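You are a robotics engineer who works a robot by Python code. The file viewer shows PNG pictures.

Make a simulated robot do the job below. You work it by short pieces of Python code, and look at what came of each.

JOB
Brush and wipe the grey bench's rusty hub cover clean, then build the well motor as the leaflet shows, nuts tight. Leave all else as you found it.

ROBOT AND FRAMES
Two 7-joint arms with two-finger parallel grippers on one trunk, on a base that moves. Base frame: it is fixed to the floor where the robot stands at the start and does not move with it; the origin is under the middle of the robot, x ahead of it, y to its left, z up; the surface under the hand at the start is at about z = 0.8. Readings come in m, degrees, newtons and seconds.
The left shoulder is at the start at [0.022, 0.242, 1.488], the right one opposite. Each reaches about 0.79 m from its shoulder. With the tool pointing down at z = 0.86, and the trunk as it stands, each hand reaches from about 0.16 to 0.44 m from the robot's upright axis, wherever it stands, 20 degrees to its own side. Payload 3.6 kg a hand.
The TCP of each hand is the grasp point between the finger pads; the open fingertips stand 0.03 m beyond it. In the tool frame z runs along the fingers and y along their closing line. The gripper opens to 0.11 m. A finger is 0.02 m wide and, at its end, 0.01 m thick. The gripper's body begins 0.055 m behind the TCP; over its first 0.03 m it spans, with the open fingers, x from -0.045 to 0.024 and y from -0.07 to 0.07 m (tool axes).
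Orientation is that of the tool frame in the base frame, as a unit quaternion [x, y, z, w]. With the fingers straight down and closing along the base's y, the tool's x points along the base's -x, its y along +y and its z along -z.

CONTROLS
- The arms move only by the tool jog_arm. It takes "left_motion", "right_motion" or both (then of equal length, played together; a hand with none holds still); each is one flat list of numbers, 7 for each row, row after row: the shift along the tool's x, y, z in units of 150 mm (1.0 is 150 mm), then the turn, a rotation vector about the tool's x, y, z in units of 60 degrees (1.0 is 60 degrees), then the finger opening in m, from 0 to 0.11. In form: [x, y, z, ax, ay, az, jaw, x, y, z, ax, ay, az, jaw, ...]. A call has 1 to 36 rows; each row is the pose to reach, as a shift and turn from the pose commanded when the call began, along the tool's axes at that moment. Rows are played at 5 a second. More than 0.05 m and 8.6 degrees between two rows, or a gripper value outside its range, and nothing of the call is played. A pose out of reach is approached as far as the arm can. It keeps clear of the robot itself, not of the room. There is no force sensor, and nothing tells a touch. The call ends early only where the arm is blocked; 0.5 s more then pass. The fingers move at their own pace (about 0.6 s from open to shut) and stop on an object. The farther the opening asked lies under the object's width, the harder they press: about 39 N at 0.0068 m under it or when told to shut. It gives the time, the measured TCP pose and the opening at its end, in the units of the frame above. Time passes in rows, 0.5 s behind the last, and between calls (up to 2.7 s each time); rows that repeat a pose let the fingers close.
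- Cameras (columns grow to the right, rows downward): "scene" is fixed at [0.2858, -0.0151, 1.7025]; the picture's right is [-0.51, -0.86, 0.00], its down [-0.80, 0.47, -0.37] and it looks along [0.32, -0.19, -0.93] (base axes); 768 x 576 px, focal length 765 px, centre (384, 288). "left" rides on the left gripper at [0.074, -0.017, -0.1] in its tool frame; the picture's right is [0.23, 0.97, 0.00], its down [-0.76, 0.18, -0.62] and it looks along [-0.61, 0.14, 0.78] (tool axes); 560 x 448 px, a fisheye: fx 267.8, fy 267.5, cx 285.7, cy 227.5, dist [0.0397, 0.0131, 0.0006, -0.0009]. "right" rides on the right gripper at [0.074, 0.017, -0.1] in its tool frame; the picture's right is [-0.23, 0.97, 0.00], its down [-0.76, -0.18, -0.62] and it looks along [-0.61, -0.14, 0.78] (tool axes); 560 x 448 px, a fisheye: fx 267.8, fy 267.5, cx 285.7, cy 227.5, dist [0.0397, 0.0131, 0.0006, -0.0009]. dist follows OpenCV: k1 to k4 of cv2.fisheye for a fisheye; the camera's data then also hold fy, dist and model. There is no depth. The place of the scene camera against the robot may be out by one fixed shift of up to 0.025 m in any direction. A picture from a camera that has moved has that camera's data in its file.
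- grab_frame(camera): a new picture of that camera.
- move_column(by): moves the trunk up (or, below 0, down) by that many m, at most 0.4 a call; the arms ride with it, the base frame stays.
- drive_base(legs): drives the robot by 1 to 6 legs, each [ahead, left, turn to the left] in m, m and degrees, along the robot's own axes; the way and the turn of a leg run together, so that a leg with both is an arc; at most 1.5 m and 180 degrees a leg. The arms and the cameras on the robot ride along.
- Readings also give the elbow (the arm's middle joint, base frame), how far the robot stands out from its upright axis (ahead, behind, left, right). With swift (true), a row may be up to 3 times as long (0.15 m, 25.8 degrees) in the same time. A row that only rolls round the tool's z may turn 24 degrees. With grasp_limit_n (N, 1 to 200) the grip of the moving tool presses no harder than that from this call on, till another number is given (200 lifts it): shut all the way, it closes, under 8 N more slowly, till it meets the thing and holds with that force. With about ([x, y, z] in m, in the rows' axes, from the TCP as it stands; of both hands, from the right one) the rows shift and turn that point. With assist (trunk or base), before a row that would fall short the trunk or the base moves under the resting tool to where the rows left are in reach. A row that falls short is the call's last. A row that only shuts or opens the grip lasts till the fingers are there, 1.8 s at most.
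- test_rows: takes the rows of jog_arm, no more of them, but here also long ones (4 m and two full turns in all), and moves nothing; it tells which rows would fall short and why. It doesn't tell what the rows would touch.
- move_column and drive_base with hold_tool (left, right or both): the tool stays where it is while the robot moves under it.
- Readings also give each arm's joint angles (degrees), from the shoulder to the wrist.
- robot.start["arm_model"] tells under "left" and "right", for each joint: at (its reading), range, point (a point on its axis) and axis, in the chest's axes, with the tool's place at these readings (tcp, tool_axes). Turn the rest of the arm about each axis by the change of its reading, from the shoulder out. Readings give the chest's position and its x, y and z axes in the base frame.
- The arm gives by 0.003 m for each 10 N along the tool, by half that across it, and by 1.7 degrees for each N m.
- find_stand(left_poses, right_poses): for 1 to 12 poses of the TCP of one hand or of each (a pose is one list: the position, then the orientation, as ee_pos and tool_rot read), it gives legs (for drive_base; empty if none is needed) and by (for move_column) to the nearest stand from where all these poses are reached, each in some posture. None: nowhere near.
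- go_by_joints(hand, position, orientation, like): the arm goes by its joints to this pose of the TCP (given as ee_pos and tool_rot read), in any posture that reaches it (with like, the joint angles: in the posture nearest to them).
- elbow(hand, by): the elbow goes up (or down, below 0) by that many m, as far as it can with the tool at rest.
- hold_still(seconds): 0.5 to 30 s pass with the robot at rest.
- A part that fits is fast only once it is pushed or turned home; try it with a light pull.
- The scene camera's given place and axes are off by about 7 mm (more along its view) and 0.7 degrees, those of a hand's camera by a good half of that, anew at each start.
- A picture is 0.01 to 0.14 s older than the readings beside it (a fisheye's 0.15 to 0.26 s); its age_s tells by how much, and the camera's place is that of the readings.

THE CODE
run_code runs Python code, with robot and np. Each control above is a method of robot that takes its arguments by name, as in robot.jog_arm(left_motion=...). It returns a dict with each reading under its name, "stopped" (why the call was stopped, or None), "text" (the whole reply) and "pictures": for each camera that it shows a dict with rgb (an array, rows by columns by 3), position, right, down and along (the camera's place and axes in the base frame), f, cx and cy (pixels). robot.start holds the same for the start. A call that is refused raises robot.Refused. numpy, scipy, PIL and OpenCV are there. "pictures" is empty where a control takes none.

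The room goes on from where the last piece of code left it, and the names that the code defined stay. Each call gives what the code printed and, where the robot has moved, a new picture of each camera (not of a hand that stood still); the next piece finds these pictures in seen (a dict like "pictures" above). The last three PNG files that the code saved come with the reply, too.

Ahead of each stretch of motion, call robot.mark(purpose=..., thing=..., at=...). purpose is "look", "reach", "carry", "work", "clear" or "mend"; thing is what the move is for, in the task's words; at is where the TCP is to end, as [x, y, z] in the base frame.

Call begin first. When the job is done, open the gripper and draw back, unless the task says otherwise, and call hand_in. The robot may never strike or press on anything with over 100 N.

Request:
begin()

```text
The code runs in /workdir/runs/start0.
clock: 0.0
left_ee_pos: [0.3655, 0.1898, 1.0221]
left_tool_rot: [0.0, 1.0, 0.001, 0.0]
left_gripper_width: 0.1098
left_joint angles: [5.5, -3.6, -5.9, 96.7, 42.4, -127.8, 51.1]
left_elbow: [0.0803, 0.2204, 1.1821]
right_ee_pos: [0.394, -0.1204, 0.9781]
right_tool_rot: [0.0, 1.0, 0.0, 0.0]
right_gripper_width: 0.1099
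right_joint angles: [63.2, 20.6, -112.2, 77.5, -130.0, 65.2, -128.6]
right_elbow: [0.2885, -0.3274, 1.3407]
trunk travel left (down, up): [-0.601, 0.162]
robot x, y, heading: [-0.0038, -0.0012, 0.0]
stands out: [0.453, 0.279, 0.298, 0.402]
chest position: [0.0036, 0.0005, 1.4877]
chest axes: [[1.0, 0.0, -0.0072], [0.0, 1.0, 0.0], [0.0072, 0.0, 1.0]]
at 0 s; pictures: scene, right, left
```

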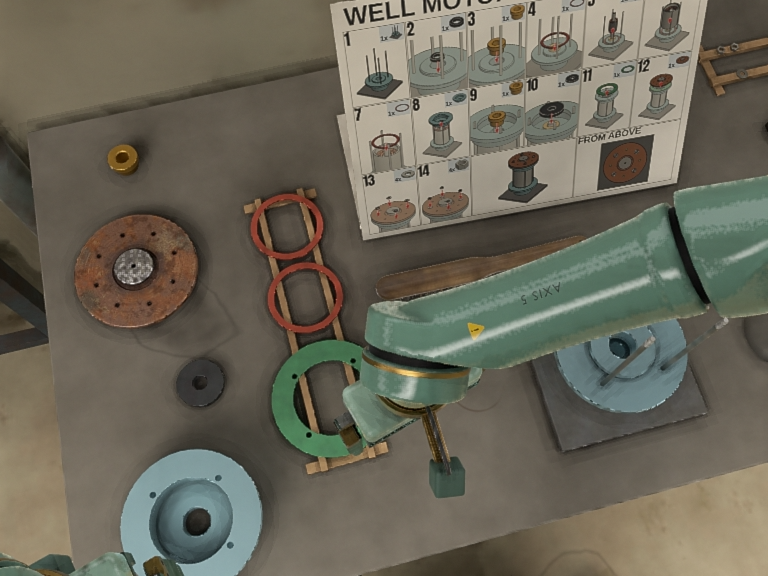

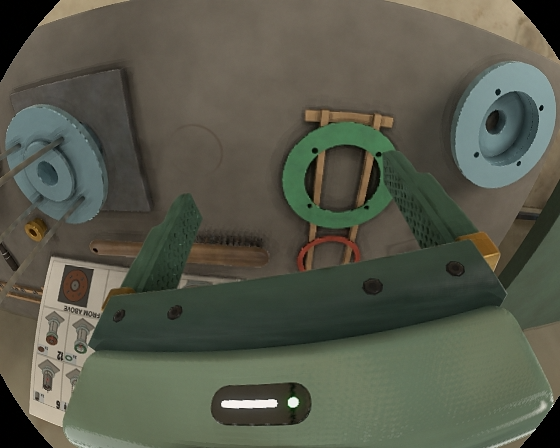

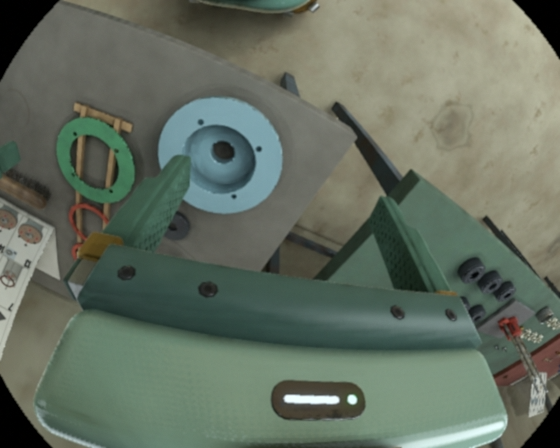

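```python
from PIL import Image
import cv2, os
s=robot.start
print(s.keys())
print(s['text'])
print(s['arm_model'])
for k,p in s['pictures'].items():
    print(k,{a:(b if a!='rgb' else b.shape) for a,b in p.items()})
im=s['pictures']['scene']['rgb']
Image.fromarray(im).save('s0.png')
Image.fromarray(im[0:250,325:715]).resize((1560,1000),Image.LANCZOS).save('leaf.png')
print(os.getcwd(), os.listdir('.'))
```

```text
dict_keys(['stopped', 'text', 'clock', 'left_ee_pos', 'left_tool_rot', 'left_gripper_width', 'left_joint angles', 'left_elbow', 'right_ee_pos', 'right_tool_rot', 'right_gripper_width', 'right_joint angles', 'right_elbow', 'trunk travel left (down, up)', 'robot x, y, heading', 'stands out', 'chest position', 'chest axes', 'pictures', 'arm_model'])
clock: 0.0
left_ee_pos: [0.3655, 0.1898, 1.0221]
left_tool_rot: [0.0, 1.0, 0.001, 0.0]
left_gripper_width: 0.1098
left_joint angles: [5.5, -3.6, -5.9, 96.7, 42.4, -127.8, 51.1]
left_elbow: [0.0803, 0.2204, 1.1821]
right_ee_pos: [0.394, -0.1204, 0.9781]
right_tool_rot: [0.0, 1.0, 0.0, 0.0]
right_gripper_width: 0.1099
right_joint angles: [63.2, 20.6, -112.2, 77.5, -130.0, 65.2, -128.6]
right_elbow: [0.2885, -0.3274, 1.3407]
trunk travel left (down, up): [-0.601, 0.162]
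robot x, y, heading: [-0.0038, -0.0012, 0.0]
stands out: [0.453, 0.279, 0.298, 0.402]
chest position: [0.0036, 0.0005, 1.4877]
chest axes: [[1.0, 0.0, -0.0072], [0.0, 1.0, 0.0], [0.0072, 0.0, 1.0]]
{'left': {'at': [5.46, -3.64, -5.89, 96.66, 42.41, -127.76, 51.11], 'range': [[-66.0, 170.0], [-23.0, 147.0], [-147.0, 147.0], [2.0, 144.0], [-164.0, 164.0], [-164.0, 164.0], [-172.0, 172.0]], 'point': [[0.0195, 0.1737, 0.0003], [0.0195, 0.2417, 0.0003], [0.0284, 0.2358, -0.0927], [0.0781, 0.2189, -0.3067], [0.1737, 0.208, -0.3153], [0.3641, 0.1896, -0.273], [0.3644, 0.1896, -0.328]], 'axis': [[0.0, -1.0, 0.0], [0.9954, 0.0, 0.0955], [-0.0953, 0.0635, 0.9934], [-0.1082, -0.9927, 0.0531], [-0.9718, 0.0944, -0.2159], [-0.6775, -0.5437, 0.4953], [-0.0072, 0.0, 1.0]], 'slides': [False, False, False, False, False, False, False], 'tcp': [0.3654, 0.1896, -0.463], 'tool_axes': [[-1.0, 0.0, -0.0072], [0.0, 1.0, 0.0], [0.0072, 0.0, -1.0]]}, 'right': {'at': [63.19, 20.6, -112.16, 77.52, -130.02, 65.16, -128.65], 'range': [[-66.0, 170.0], [-23.0, 147.0], [-147.0, 147.0], [2.0, 144.0], [-164.0, 164.0], [-164.0, 164.0], [-172.0, 172.0]], 'point': [[0.0195, -0.1737, 0.0003], [0.0195, -0.2417, 0.0003], [0.0977, -0.2746, -0.0392], [0.2837, -0.3262, -0.1455], [0.3342, -0.2707, -0.2064], [0.3927, -0.1198, -0.3167], [0.3931, -0.1198, -0.3717]], 'axis': [[0.0, -1.0, 0.0], [-0.4508, 0.0, -0.8926], [0.8355, -0.3519, -0.422], [0.536, 0.3531, 0.7669], [0.2986, 0.7704, -0.5634], [-0.6728, 0.5408, -0.5049], [0.0068, -0.0003, -1.0]], 'slides': [False, False, False, False, False, False, False], 'tcp': [0.394, -0.1199, -0.5067], 'tool_axes': [[-1.0, 0.0001, -0.0068], [0.0001, 1.0, -0.0003], [0.0068, -0.0003, -1.0]]}}
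scene {'position': array([ 0.2858, -0.0151,  1.7025]), 'right': array([-0.51  , -0.8602,  0.    ]), 'down': array([-0.7986,  0.4735, -0.3715]), 'along': array([ 0.3196, -0.1895, -0.9284]), 'f': 765.2, 'cx': 384.0, 'cy': 288.0, 'age_s': 0.071, 'rgb': (576, 768, 3)}
right {'position': array([ 0.3201, -0.1031,  1.0786]), 'right': array([ 0.228 ,  0.9736, -0.0025]), 'down': array([ 0.7624, -0.1769,  0.6226]), 'along': array([ 0.6057, -0.1439, -0.7826]), 'f': 267.8, 'cx': 285.7, 'cy': 227.5, 'fy': 267.5, 'dist': array([ 0.0397,  0.0131,  0.0006, -0.0009]), 'model': 'fisheye', 'age_s': 0.233, 'rgb': (448, 560, 3)}
left {'position': array([0.2922, 0.1708, 1.123 ]), 'right': array([-2.273e-01,  9.738e-01, -2.000e-04]), 'down': array([0.7615, 0.178 , 0.6232]), 'along': array([ 0.607 ,  0.1416, -0.782 ]), 'f': 267.8, 'cx': 285.7, 'cy': 227.5, 'fy': 267.5, 'dist': array([ 0.0397,  0.0131,  0.0006, -0.0009]), 'model': 'fisheye', 'age_s': 0.23, 'rgb': (448, 560, 3)}
/workdir/runs/start0 ['now.json', '.link', 's0.png', 'leaf.png', '.new', '.mark', '.shown', 'printed.txt', 'pics']
at 0 s; pictures: s0.png, leaf.png
```

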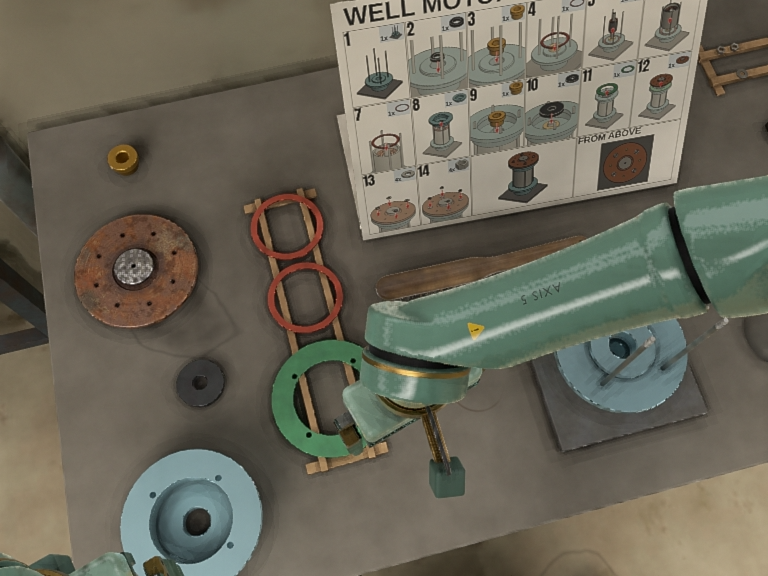

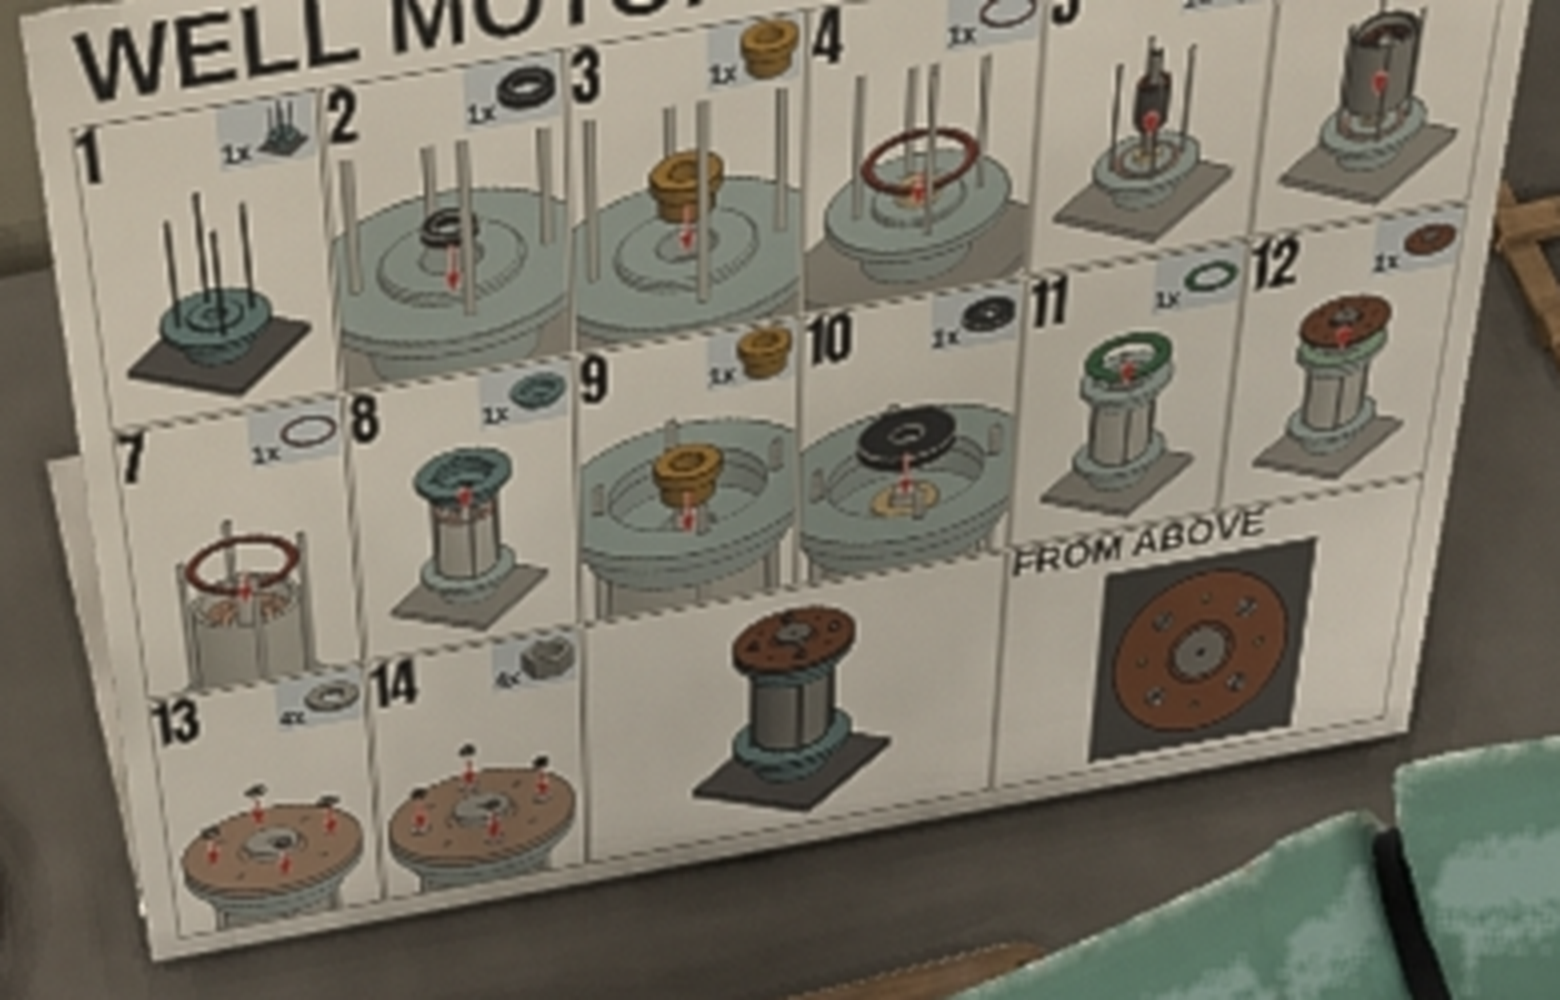

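```python
import json
print(os.listdir('pics'))
def up(im,box=None,k=3,name='z.png'):
    if box is not None: im=im[box[1]:box[3],box[0]:box[2]]
    Image.fromarray(np.clip(im,0,255).astype(np.uint8)).resize((int(im.shape[1]*k),int(im.shape[0]*k)),Image.BICUBIC).save(name)
def avg(cam,n=4):
    ps=[robot.grab_frame(camera=cam)['pictures'][cam] for i in range(n)]
    p=dict(ps[-1]); p['rgb']=np.mean([q['rgb'].astype(float) for q in ps],0)
    return p
r=robot.grab_frame(camera='right'); print(r['text'])
P0={c:avg(c) for c in ['scene','left','right']}
up(P0['right']['rgb'],None,2.5,'r.png')
up(P0['left']['rgb'],None,2.5,'l.png')
up(P0['scene']['rgb'],None,2,'s.png')
```

```text
['001_scene.png', '001_right.png', '000_scene.png', '000_left.json', '001_right.json', '000_left.png', '000_scene.json', '000_right.png', '001_left.png', '001_left.json', '001_scene.json', '000_right.json']
taken
at 0 s; pictures: r.png, l.png, s.png
```

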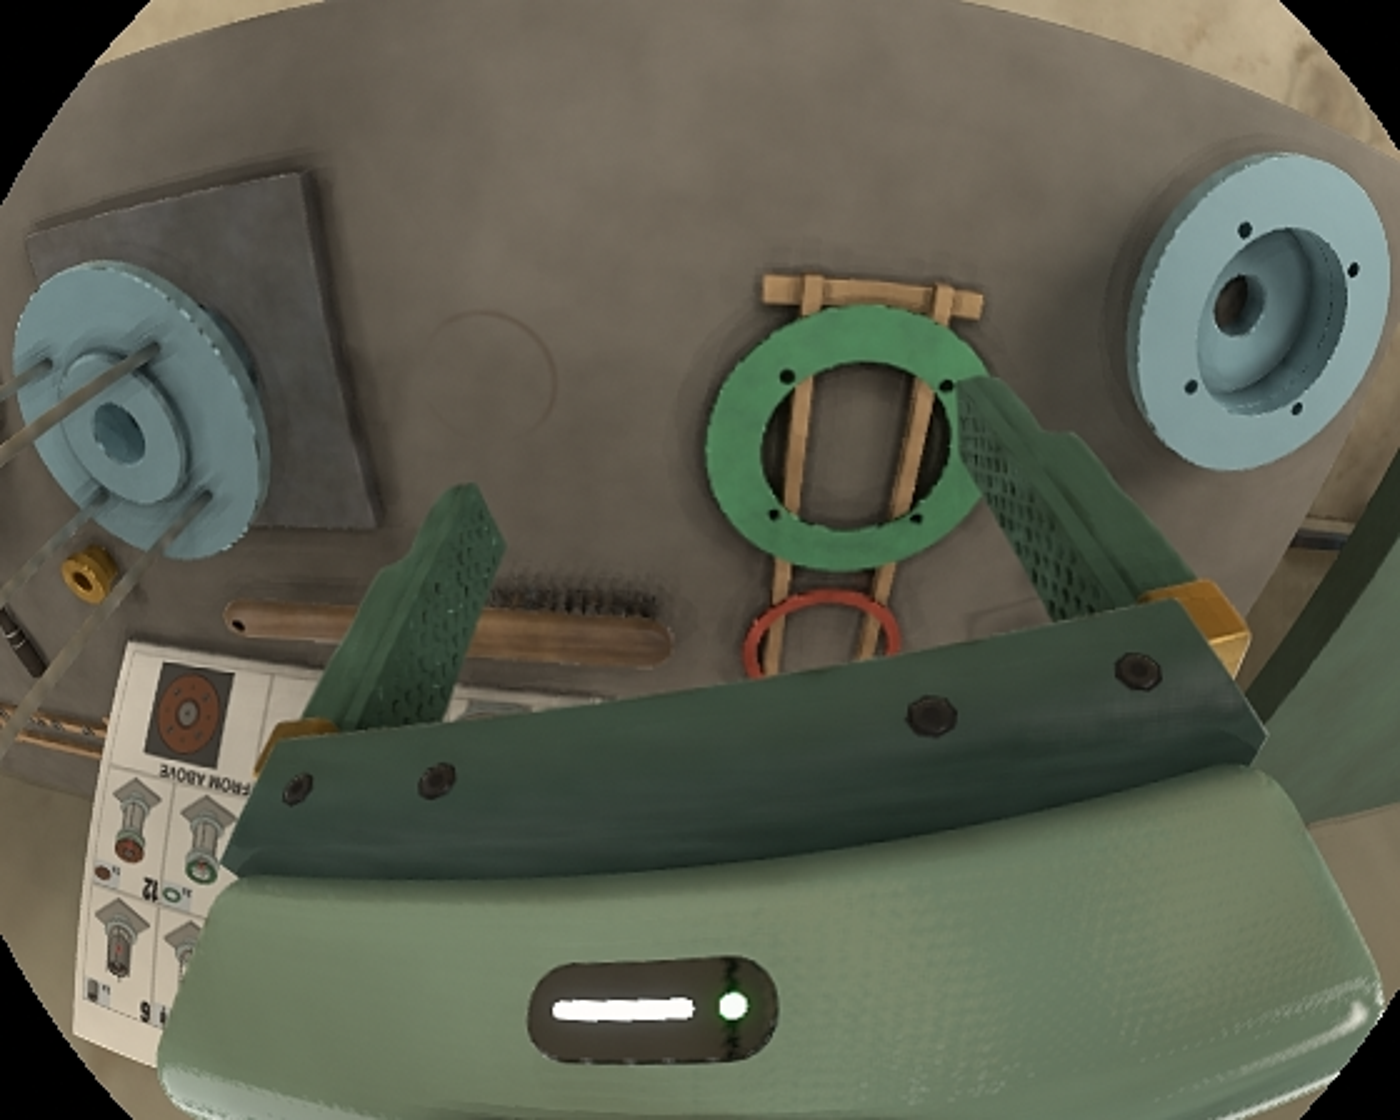

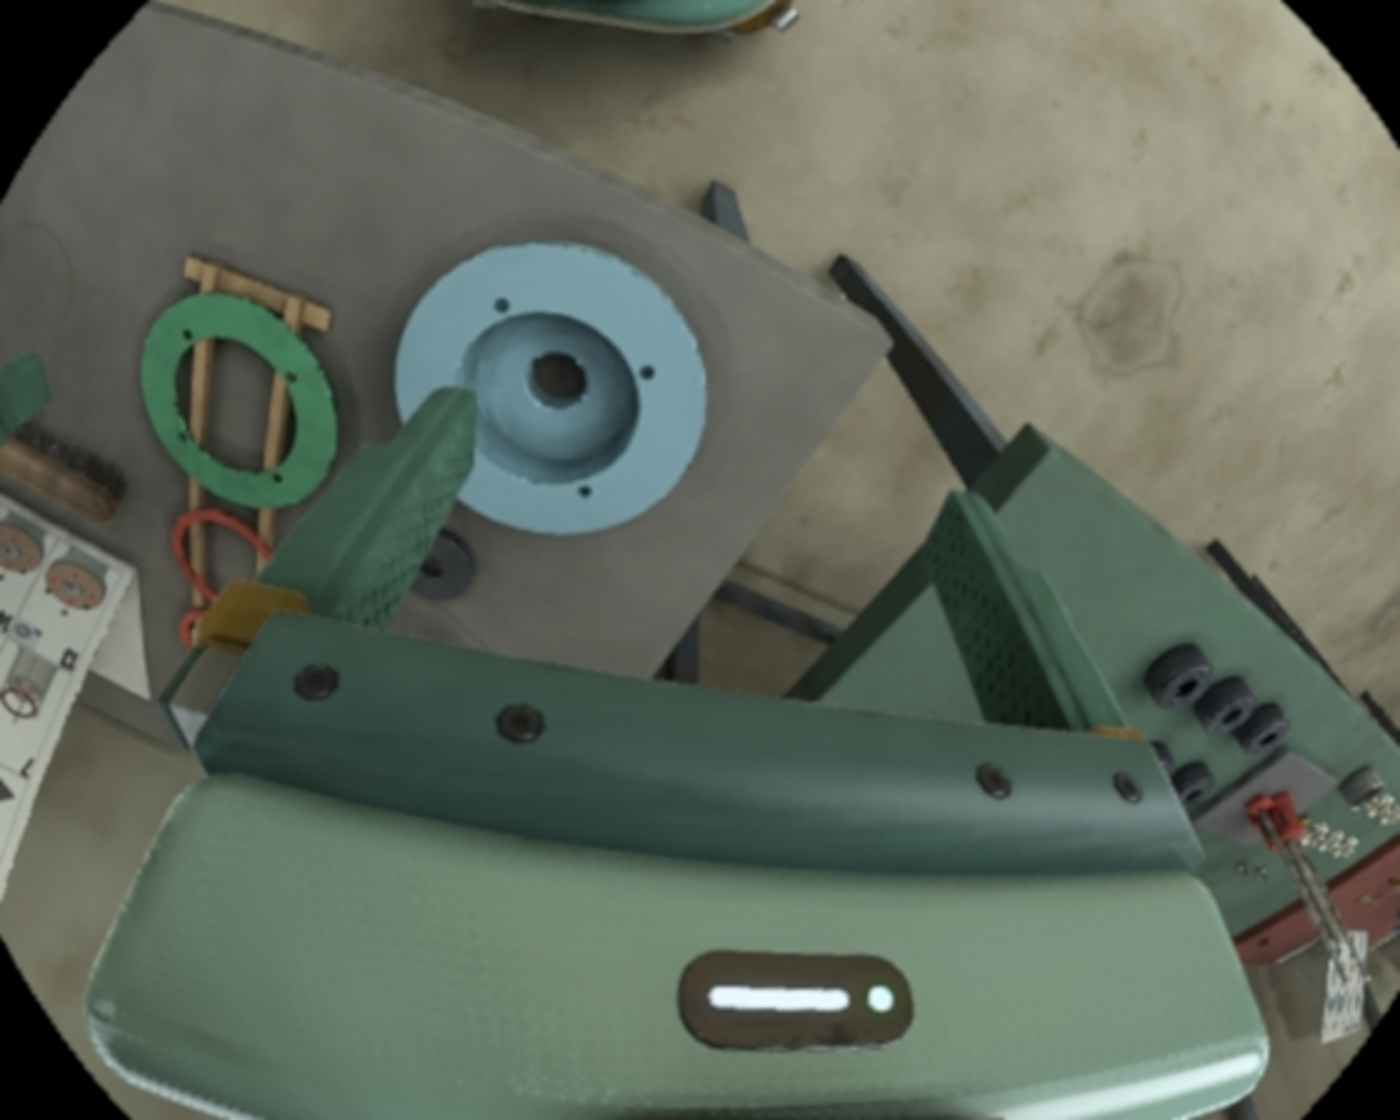

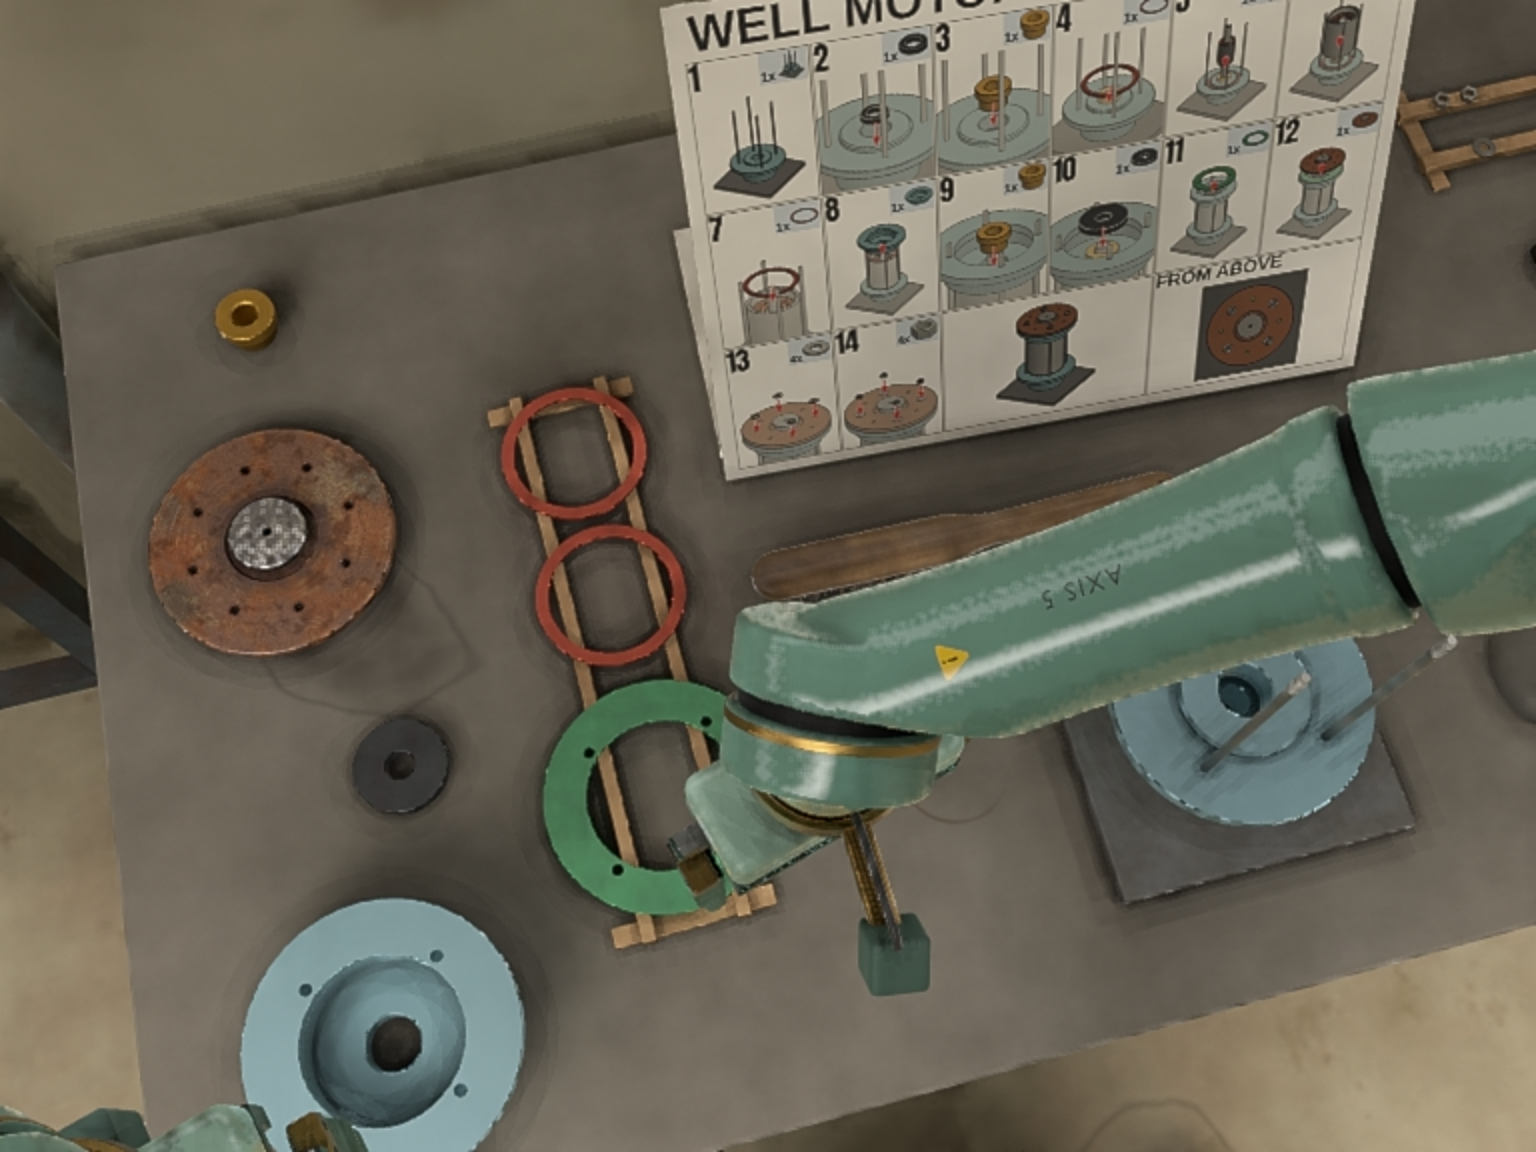

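```python
lib = r'''
import numpy as np, cv2
from PIL import Image, ImageDraw
from scipy.spatial.transform import Rotation as Rot, Slerp
from scipy.optimize import least_squares
from scipy import ndimage as ndi
np.set_printoptions(precision=4,suppress=True,linewidth=160)
def camR(p):
    M=np.array([p['right'],p['down'],p['along']],float)
    U,S,V=np.linalg.svd(M); return U@V
def proj(p,X):
    X=np.asarray(X,float); c=(X-p['position'])@camR(p).T
    if p.get('model')=='fisheye':
        r=np.hypot(c[...,0],c[...,1])+1e-12; th=np.arctan2(r,c[...,2]); k=p['dist']
        td=th*(1+k[0]*th**2+k[1]*th**4+k[2]*th**6+k[3]*th**8)
        return np.stack([p['cx']+p['f']*td*c[...,0]/r,p['cy']+p['fy']*td*c[...,1]/r],-1)
    return np.stack([p['cx']+p['f']*c[...,0]/c[...,2],p['cy']+p['f']*c[...,1]/c[...,2]],-1)
def ray(p,uv):
    uv=np.asarray(uv,float)
    if p.get('model')=='fisheye':
        a=(uv[...,0]-p['cx'])/p['f']; b=(uv[...,1]-p['cy'])/p['fy']; td=np.hypot(a,b)+1e-12; th=td.copy(); k=p['dist']
        for i in range(20):
            f=th*(1+k[0]*th**2+k[1]*th**4+k[2]*th**6+k[3]*th**8)-td
            th=th-f/(1+3*k[0]*th**2+5*k[1]*th**4+7*k[2]*th**6+9*k[3]*th**8)
        c=np.stack([np.sin(th)*a/td,np.sin(th)*b/td,np.cos(th)],-1)
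    else:
        c=np.stack([(uv[...,0]-p['cx'])/p['f'],(uv[...,1]-p['cy'])/p['f'],np.ones(uv.shape[:-1])],-1); c/=np.linalg.norm(c,axis=-1,keepdims=True)
    return c@camR(p)
def onz(p,uv,z):
    d=ray(p,uv); t=(z-p['position'][2])/d[...,2]; return p['position']+d*t[...,None]
def tri(obs):
    A=np.zeros((3,3));b=np.zeros(3)
    for p,uv in obs:
        d=ray(p,uv); M=np.eye(3)-np.outer(d,d); A+=M;b+=M@p['position']
    X=np.linalg.solve(A,b)
    return X,[np.round(proj(p,X)-uv,1).tolist() for p,uv in obs]
def save(im,name):
    Image.fromarray(np.clip(im,0,255).astype(np.uint8)).save(name)
def zoom(p,box=None,k=4,name='z.png',pts=None,grid=10,gain=1.0,gamma=1.0):
    im=p['rgb'] if isinstance(p,dict) else p
    if box is None: box=(0,0,im.shape[1],im.shape[0])
    x0,y0,x1,y1=[int(v) for v in box]
    W=int((x1-x0)*k);H=int((y1-y0)*k)
    u=(np.arange(W)+.5)/k+x0-.5; v=(np.arange(H)+.5)/k+y0-.5
    U,V=np.meshgrid(u,v)
    o=cv2.remap(im.astype(np.float32),U.astype(np.float32),V.astype(np.float32),cv2.INTER_CUBIC)
    o=255*np.clip(o*gain/255,0,1)**gamma
    I=Image.fromarray(o.astype(np.uint8)); d=ImageDraw.Draw(I)
    if grid:
        for x in range(-(-x0//grid)*grid,x1,grid):
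            X=(x+.5-x0)*k; d.line([X,0,X,6],fill=(255,255,0)); d.text((X+2,6),str(x),fill=(255,255,0))
        for y in range(-(-y0//grid)*grid,y1,grid):
            Y=(y+.5-y0)*k; d.line([0,Y,6,Y],fill=(255,255,0)); d.text((8,Y-5),str(y),fill=(255,255,0))
    if pts is not None:
        cols=[(255,0,0),(0,255,0),(0,255,255),(255,0,255),(255,255,0),(255,255,255)]
        for i,ps in enumerate(pts):
            for q in np.reshape(ps,(-1,2)):
                X=(q[0]+.5-x0)*k;Y=(q[1]+.5-y0)*k; d.ellipse([X-1,Y-1,X+1,Y+1],fill=cols[i%6])
    if name: I.save(name)
    return I
def rect(p,z,c,half,res=0.001,name=None,grid=0.05,gain=1.0,gamma=1.0):
    # top view: up = +x, left = +y
    hx,hy=(half,half) if np.isscalar(half) else half
    xs=c[0]+hx-res*np.arange(int(2*hx/res)); ys=c[1]+hy-res*np.arange(int(2*hy/res))
    Y,X=np.meshgrid(ys,xs); uv=proj(p,np.stack([X,Y,np.full_like(X,z)],-1)).astype(np.float32)
    o=cv2.remap(p['rgb'].astype(np.float32),uv[...,0],uv[...,1],cv2.INTER_CUBIC)
    o=255*np.clip(o*gain/255,0,1)**gamma
    I=Image.fromarray(o.astype(np.uint8)); d=ImageDraw.Draw(I)
    if grid:
        gx=np.arange(np.ceil(xs[-1]/grid),np.floor(xs[0]/grid)+1)*grid; gy=np.arange(np.ceil(ys[-1]/grid),np.floor(ys[0]/grid)+1)*grid
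        for x in gx:
            d.text((2,(xs[0]-x)/res-5),'%.3f'%x,fill=(255,255,0))
            for y in gy:
                a,b=(ys[0]-y)/res,(xs[0]-x)/res; d.line([a-2,b,a+2,b],fill=(255,255,0)); d.line([a,b-2,a,b+2],fill=(255,255,0))
        for y in gy: d.text(((ys[0]-y)/res-14,2),'%.3f'%y,fill=(255,255,0))
    if name: I.save(name)
    return I
def cat(Is,name,ax=1):
    W=sum(I.width for I in Is) if ax else max(I.width for I in Is); H=max(I.height for I in Is) if ax else sum(I.height for I in Is)
    O=Image.new('RGB',(W,H)); o=0
    for I in Is:
        O.paste(I,(o,0) if ax else (0,o)); o+=I.width if ax else I.height
    O.save(name); return O
def circ(c,r,n=60):
    a=np.linspace(0,2*np.pi,n,endpoint=False); return np.asarray(c,float)+r*np.stack([np.cos(a),np.sin(a),0*a],-1)
'''
open('lib.py','w').write(lib); exec(lib)
rect(P0['scene'],0.8,(0.55,-0.2),(0.55,0.6),0.001,'s.png')
rect(P0['right'],0.8,(0.5,-0.3),(0.55,0.7),0.001,'r.png');
```

```text
at 0 s; pictures: s.png, r.png
```

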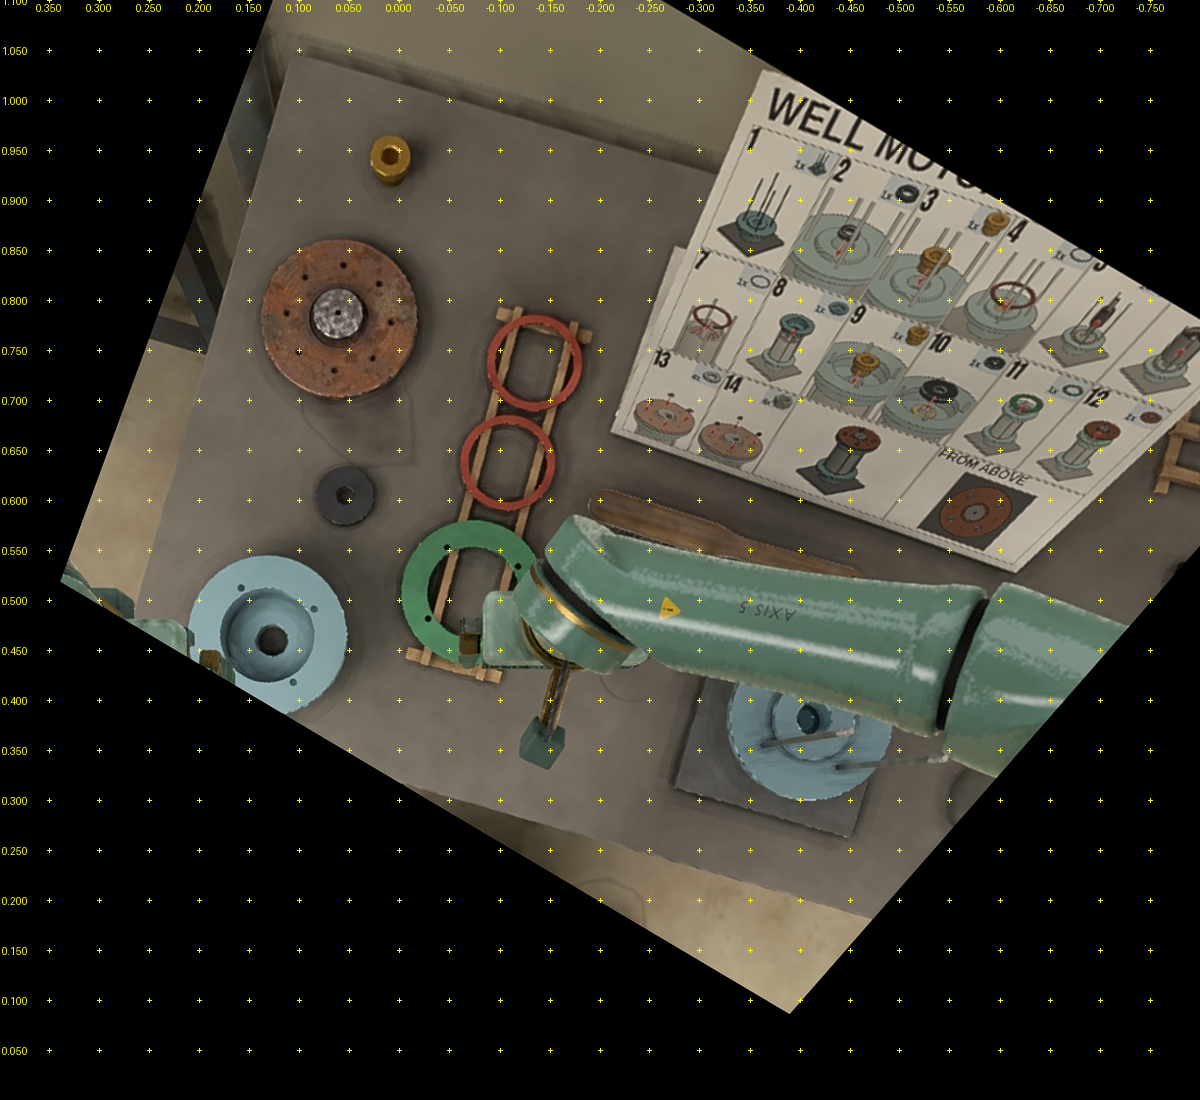

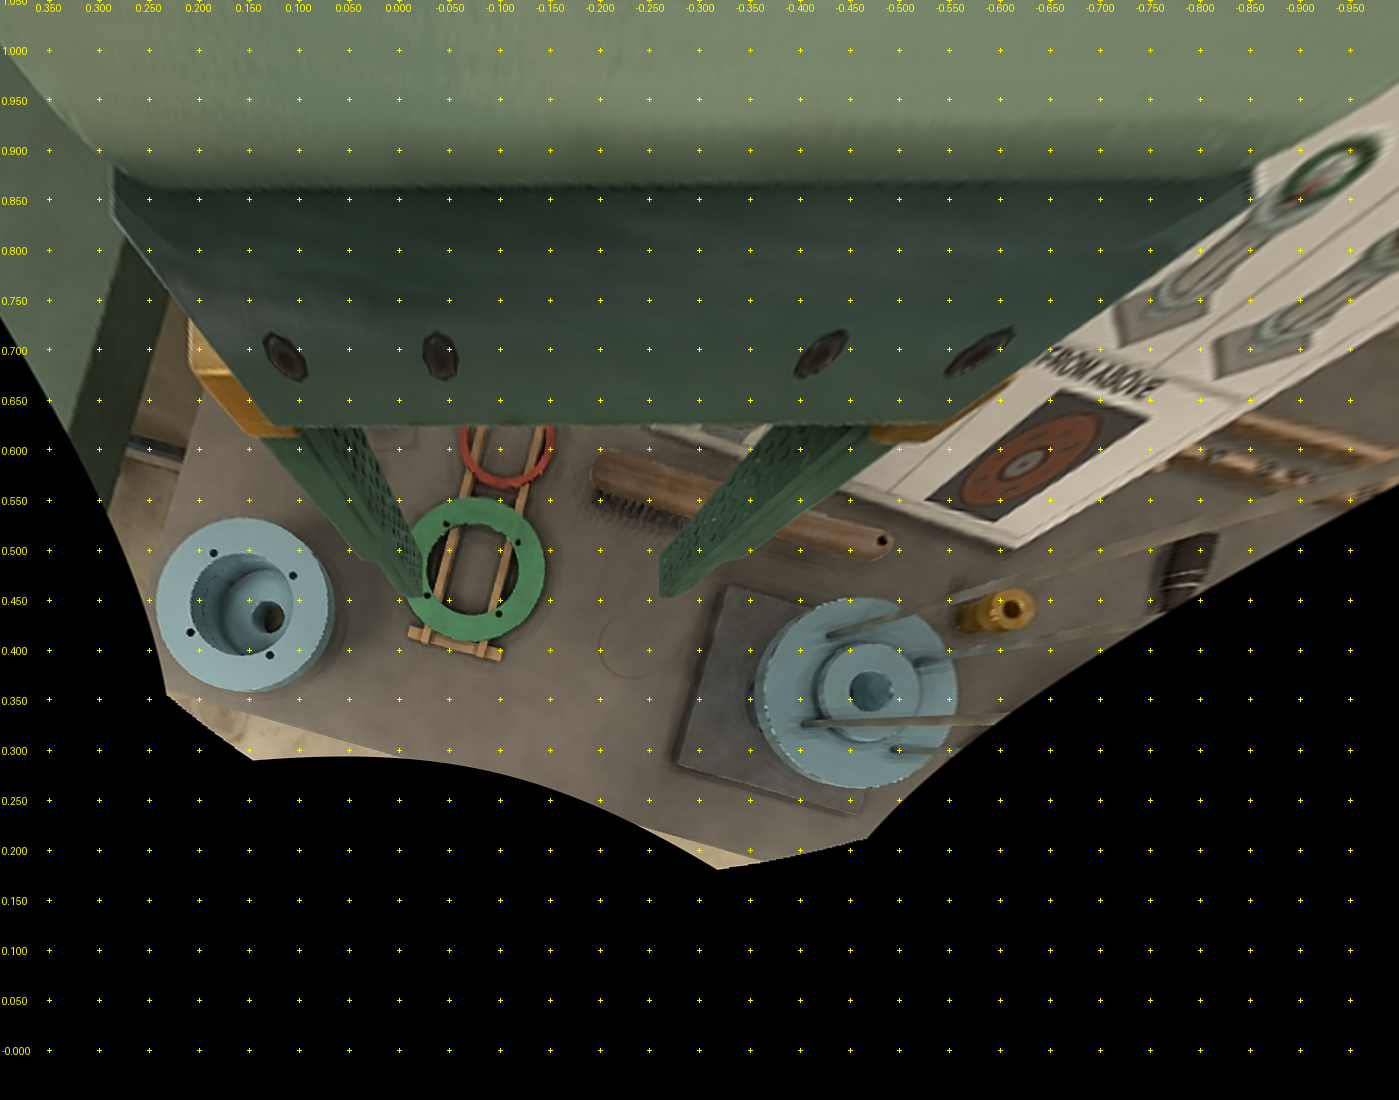

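```python
cat([zoom(P0['scene'],(520,290,768,470),4,None,grid=20),zoom(P0['right'],(0,50,170,330),4,None,grid=20)],'a.png')
cat([zoom(P0['scene'],(60,130,220,340),5,None,grid=20),zoom(P0['scene'],(640,20,768,150),6,None,grid=20,gain=1.4)],'b.png')
cat([zoom(P0['scene'],(230,180,420,490),3.5,None,grid=20),zoom(P0['right'],(70,90,420,290),3,None,grid=20)],'c.png');
```

```text
at 0 s; pictures: a.png, b.png, c.png
```

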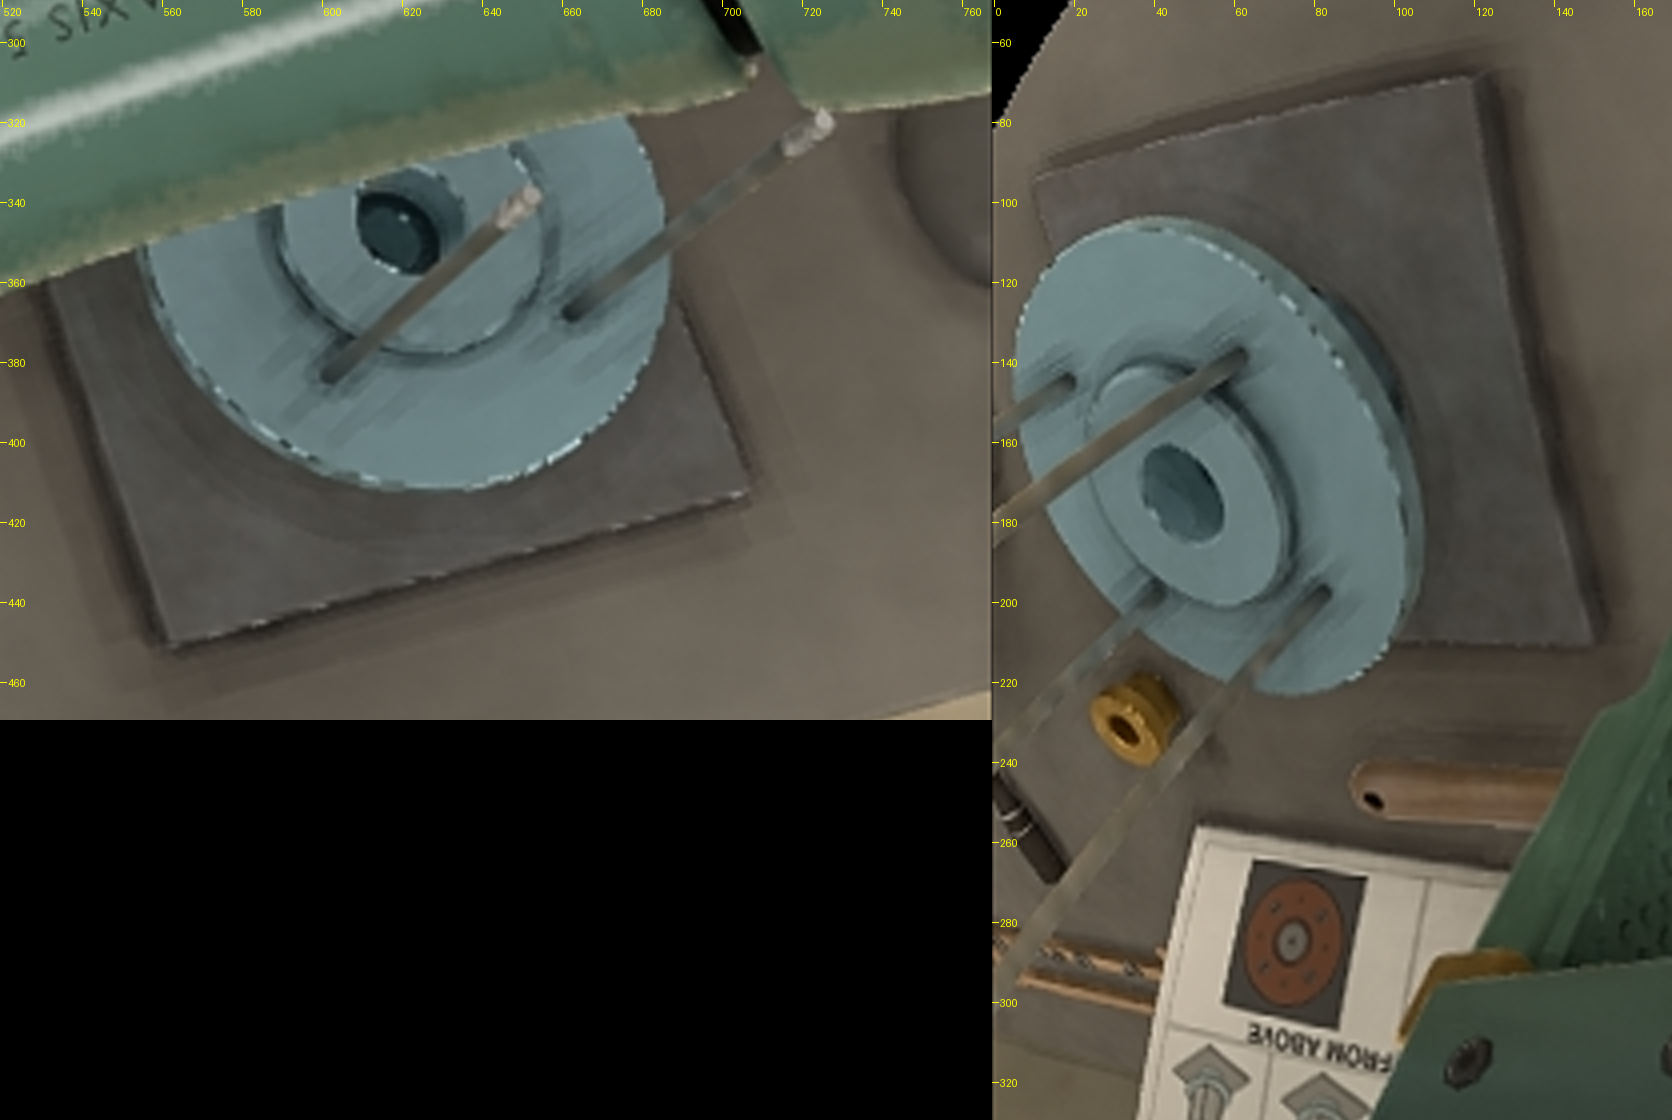

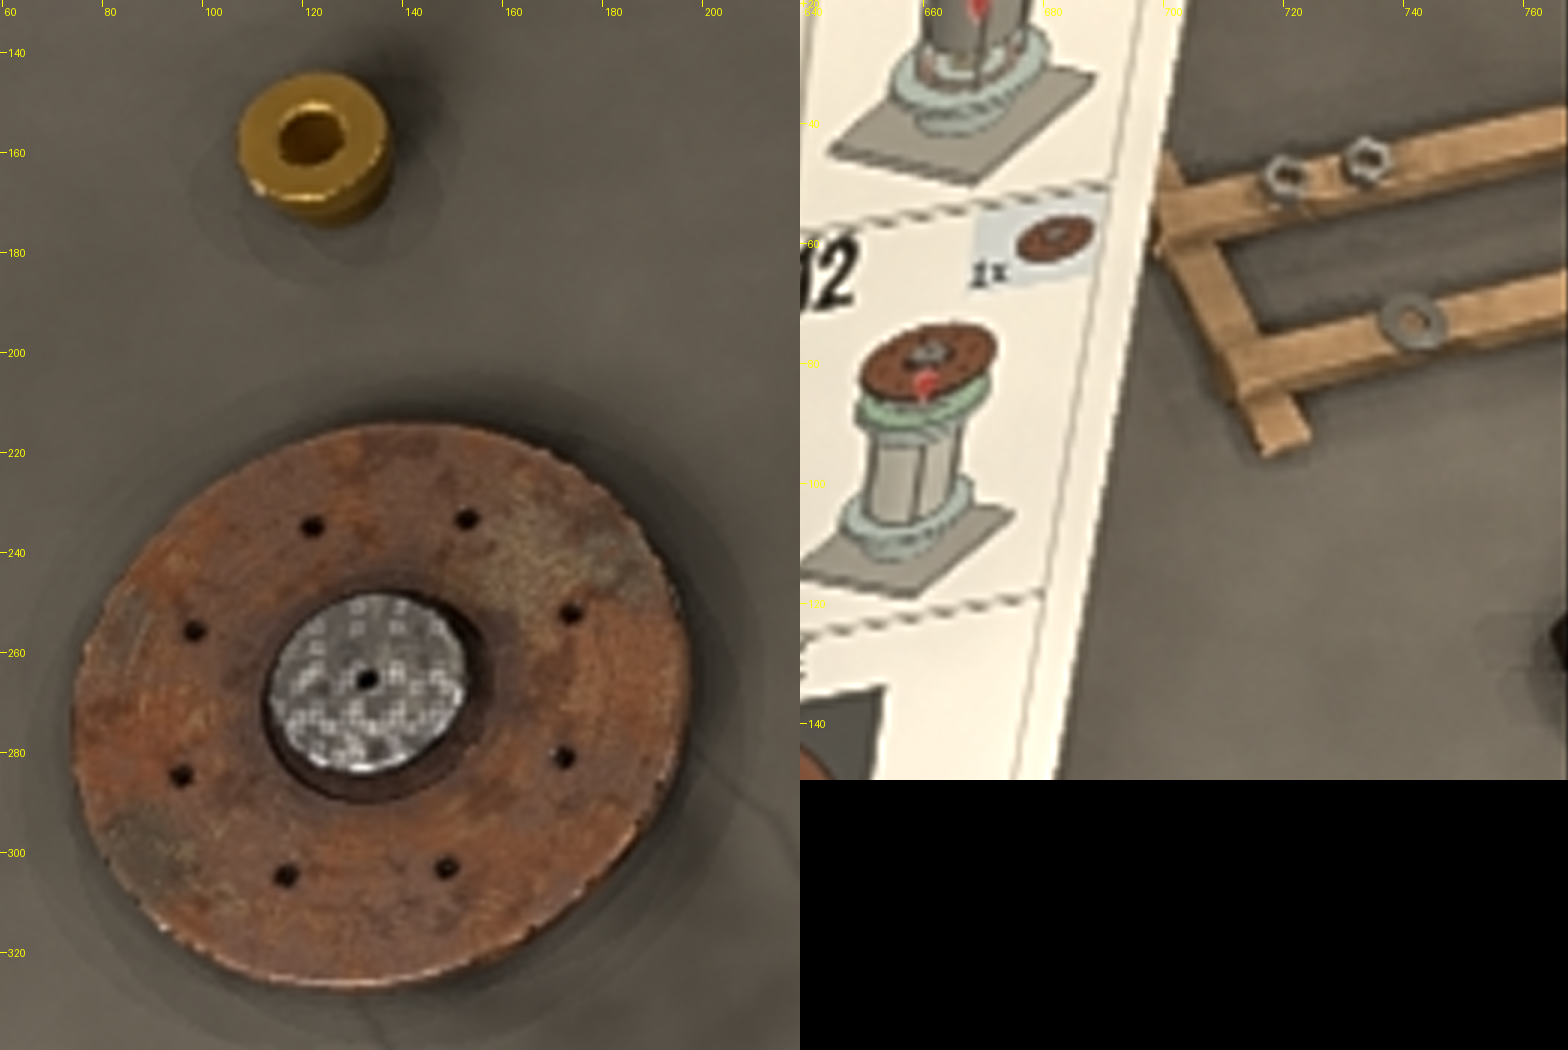

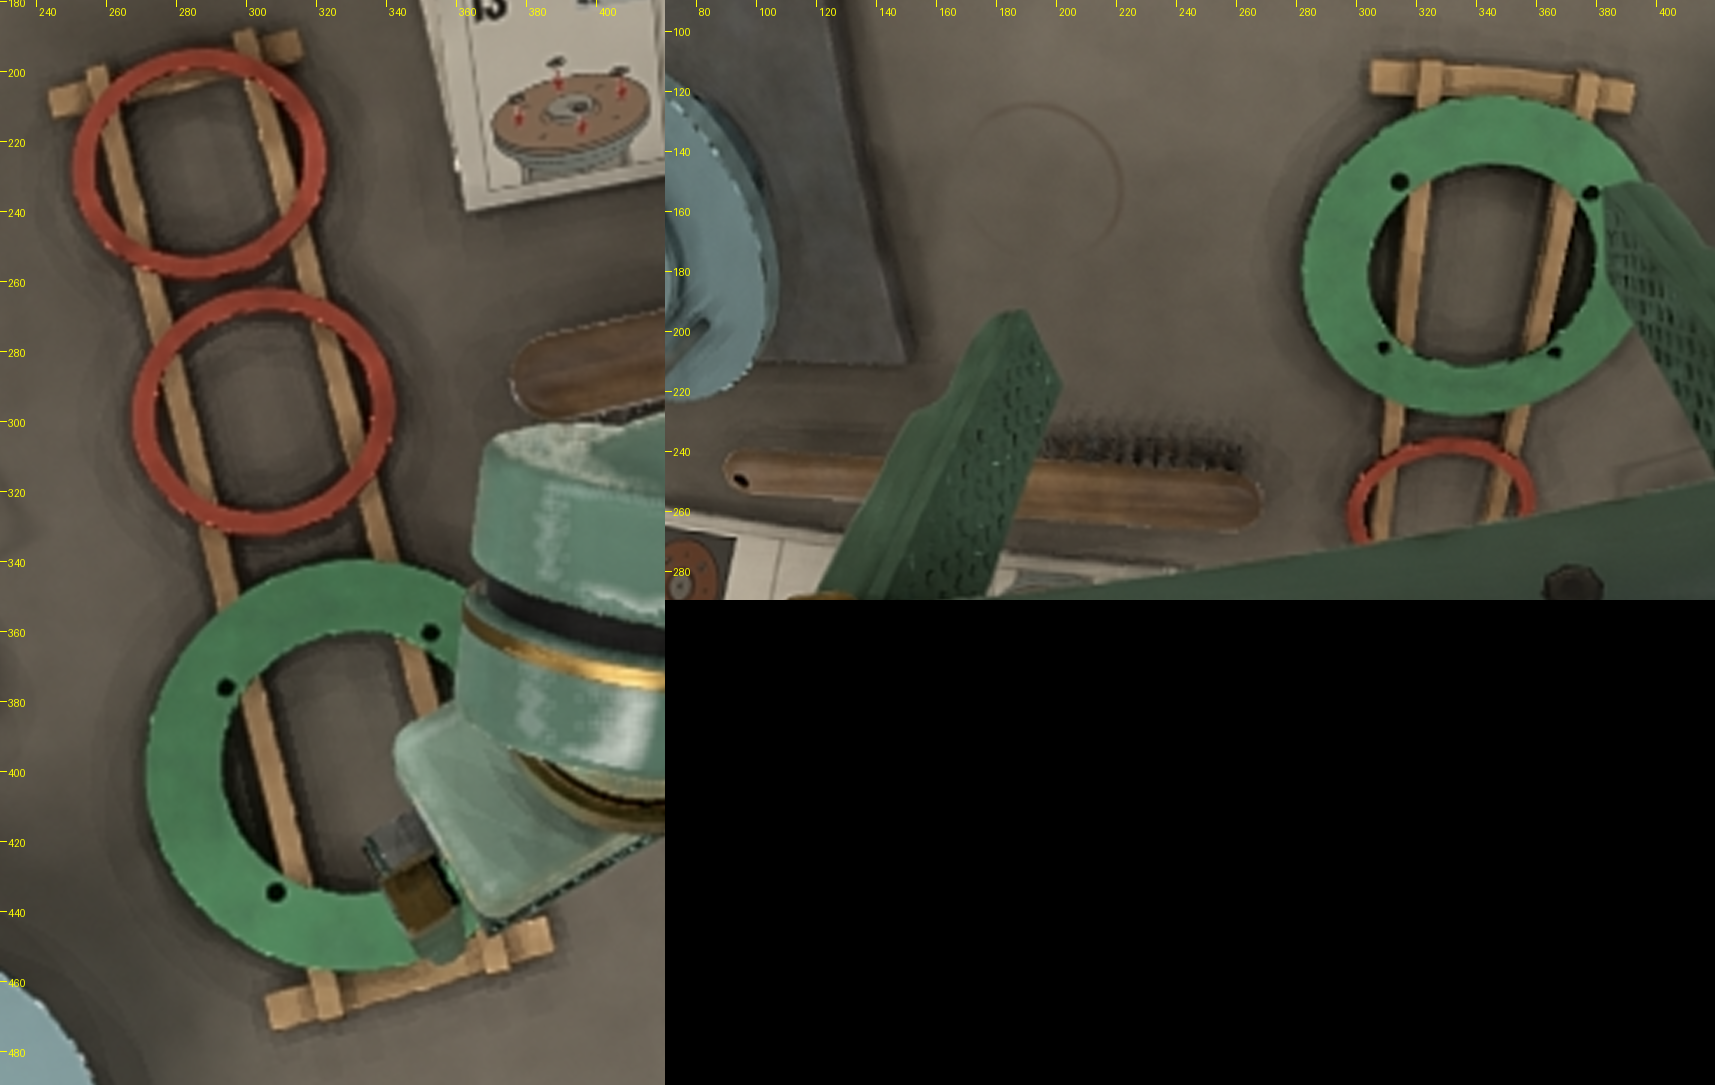

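```python
lib2=r'''
def dark(p,uv,r=4,sign=1):
    g=p['rgb'].astype(float).mean(2)*sign; uv=np.array(uv,float)
    for it in range(4):
        x0,y0=int(round(uv[0])),int(round(uv[1])); Y,X=np.mgrid[y0-r-1:y0+r+2,x0-r-1:x0+r+2]
        m=np.hypot(X-uv[0],Y-uv[1])<=r; G=g[Y,X]; hi=np.percentile(G[m],75); lo=G[m].min()
        w=np.clip(hi-0.25*(hi-lo)-G,0,None)*m; uv=np.array([(w*X).sum(),(w*Y).sum()])/w.sum()
    return uv
'''
open('lib.py','a').write(lib2); exec(lib2)
S,Rr,L=P0['scene'],P0['right'],P0['left']
pts={ # scene,right,left
 'g_nl':((308,434),(378,154),(117,151)),
 'g_fl':((294,376),(366,207),(111,191)),
 'g_fr':((353,360),(309,205),(73,175)),
 'g_nr':(None,(314,150),(75,134)),
 'e_nr':((230,545),(498,92),(200,122)),
 'e_nl':(None,(541,108),(259,149)),
 'e_fl':((152,495),(519,163),(234,196)),
 'e_fr':((218,478),(476,154),None)}
obs0={}
for k,v in pts.items():
    o={c:dark(P0[c],u,3) for c,u in zip(['scene','right','left'],v) if u is not None}; obs0[k]=o
    if 'right' in o and 'left' in o: print(k,'RL',tri([(Rr,o['right']),(L,o['left'])]))
    if 'right' in o and 'scene' in o: print(k,'RS',tri([(Rr,o['right']),(S,o['scene'])]))
print(tri([(Rr,(61,138.5)),(S,(601.5,383.5))]),tri([(Rr,(18.5,145)),(S,(662,368))]),tri([(Rr,(120,68.5)),(S,(561,449))]),tri([(Rr,(10,94.5)),(S,(706,412))]))
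```

```text
g_nl RL (array([ 0.4528, -0.0292,  0.8106]), [[0.6, 2.6], [0.2, -2.1]])
g_nl RS (array([ 0.4833, -0.0214,  0.7575]), [[-4.2, 6.2], [-1.9, 8.2]])
g_fl RL (array([ 0.5219, -0.0478,  0.8108]), [[0.5, 2.4], [0.3, -2.0]])
g_fl RS (array([ 0.5627, -0.0424,  0.7558]), [[-3.4, 2.8], [-2.7, 4.5]])
g_fr RL (array([ 0.5041, -0.1173,  0.81  ]), [[0.4, 2.1], [0.3, -1.6]])
g_fr RS (array([ 0.5511, -0.123 ,  0.7363]), [[-1.1, 0.5], [-1.1, 0.9]])
g_nr RL (array([ 0.4345, -0.0988,  0.811 ]), [[0.6, 2.3], [0.1, -1.8]])
e_nr RL (array([0.3871, 0.0978, 0.8395]), [[0.4, 2.2], [0.2, -2.0]])
e_nr RS (array([0.4018, 0.1071, 0.8265]), [[-1.7, 12.2], [3.7, 12.1]])
e_nl RL (array([0.4067, 0.1666, 0.8392]), [[0.3, 1.9], [0.3, -1.9]])
e_fl RL (array([0.475 , 0.147 , 0.8396]), [[0.3, 2.0], [0.3, -1.9]])
e_fl RS (array([0.4951, 0.1592, 0.8234]), [[-3.9, 8.9], [0.5, 11.8]])
e_fr RS (array([0.4773, 0.0907, 0.8168]), [[-4.0, 9.1], [0.2, 11.1]])
(array([ 0.3372, -0.3349,  0.867 ]), [[4.6, 11.7], [5.8, 10.4]]) (array([ 0.3175, -0.4036,  0.8672]), [[3.9, 10.2], [5.2, 10.0]]) (array([ 0.3029, -0.2558,  0.8433]), [[-0.8, 13.9], [1.8, 11.8]]) (array([ 0.2532, -0.4324,  0.8239]), [[1.3, 9.3], [2.9, 10.0]])
at 0 s; pictures: none, as the robot has not moved
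```

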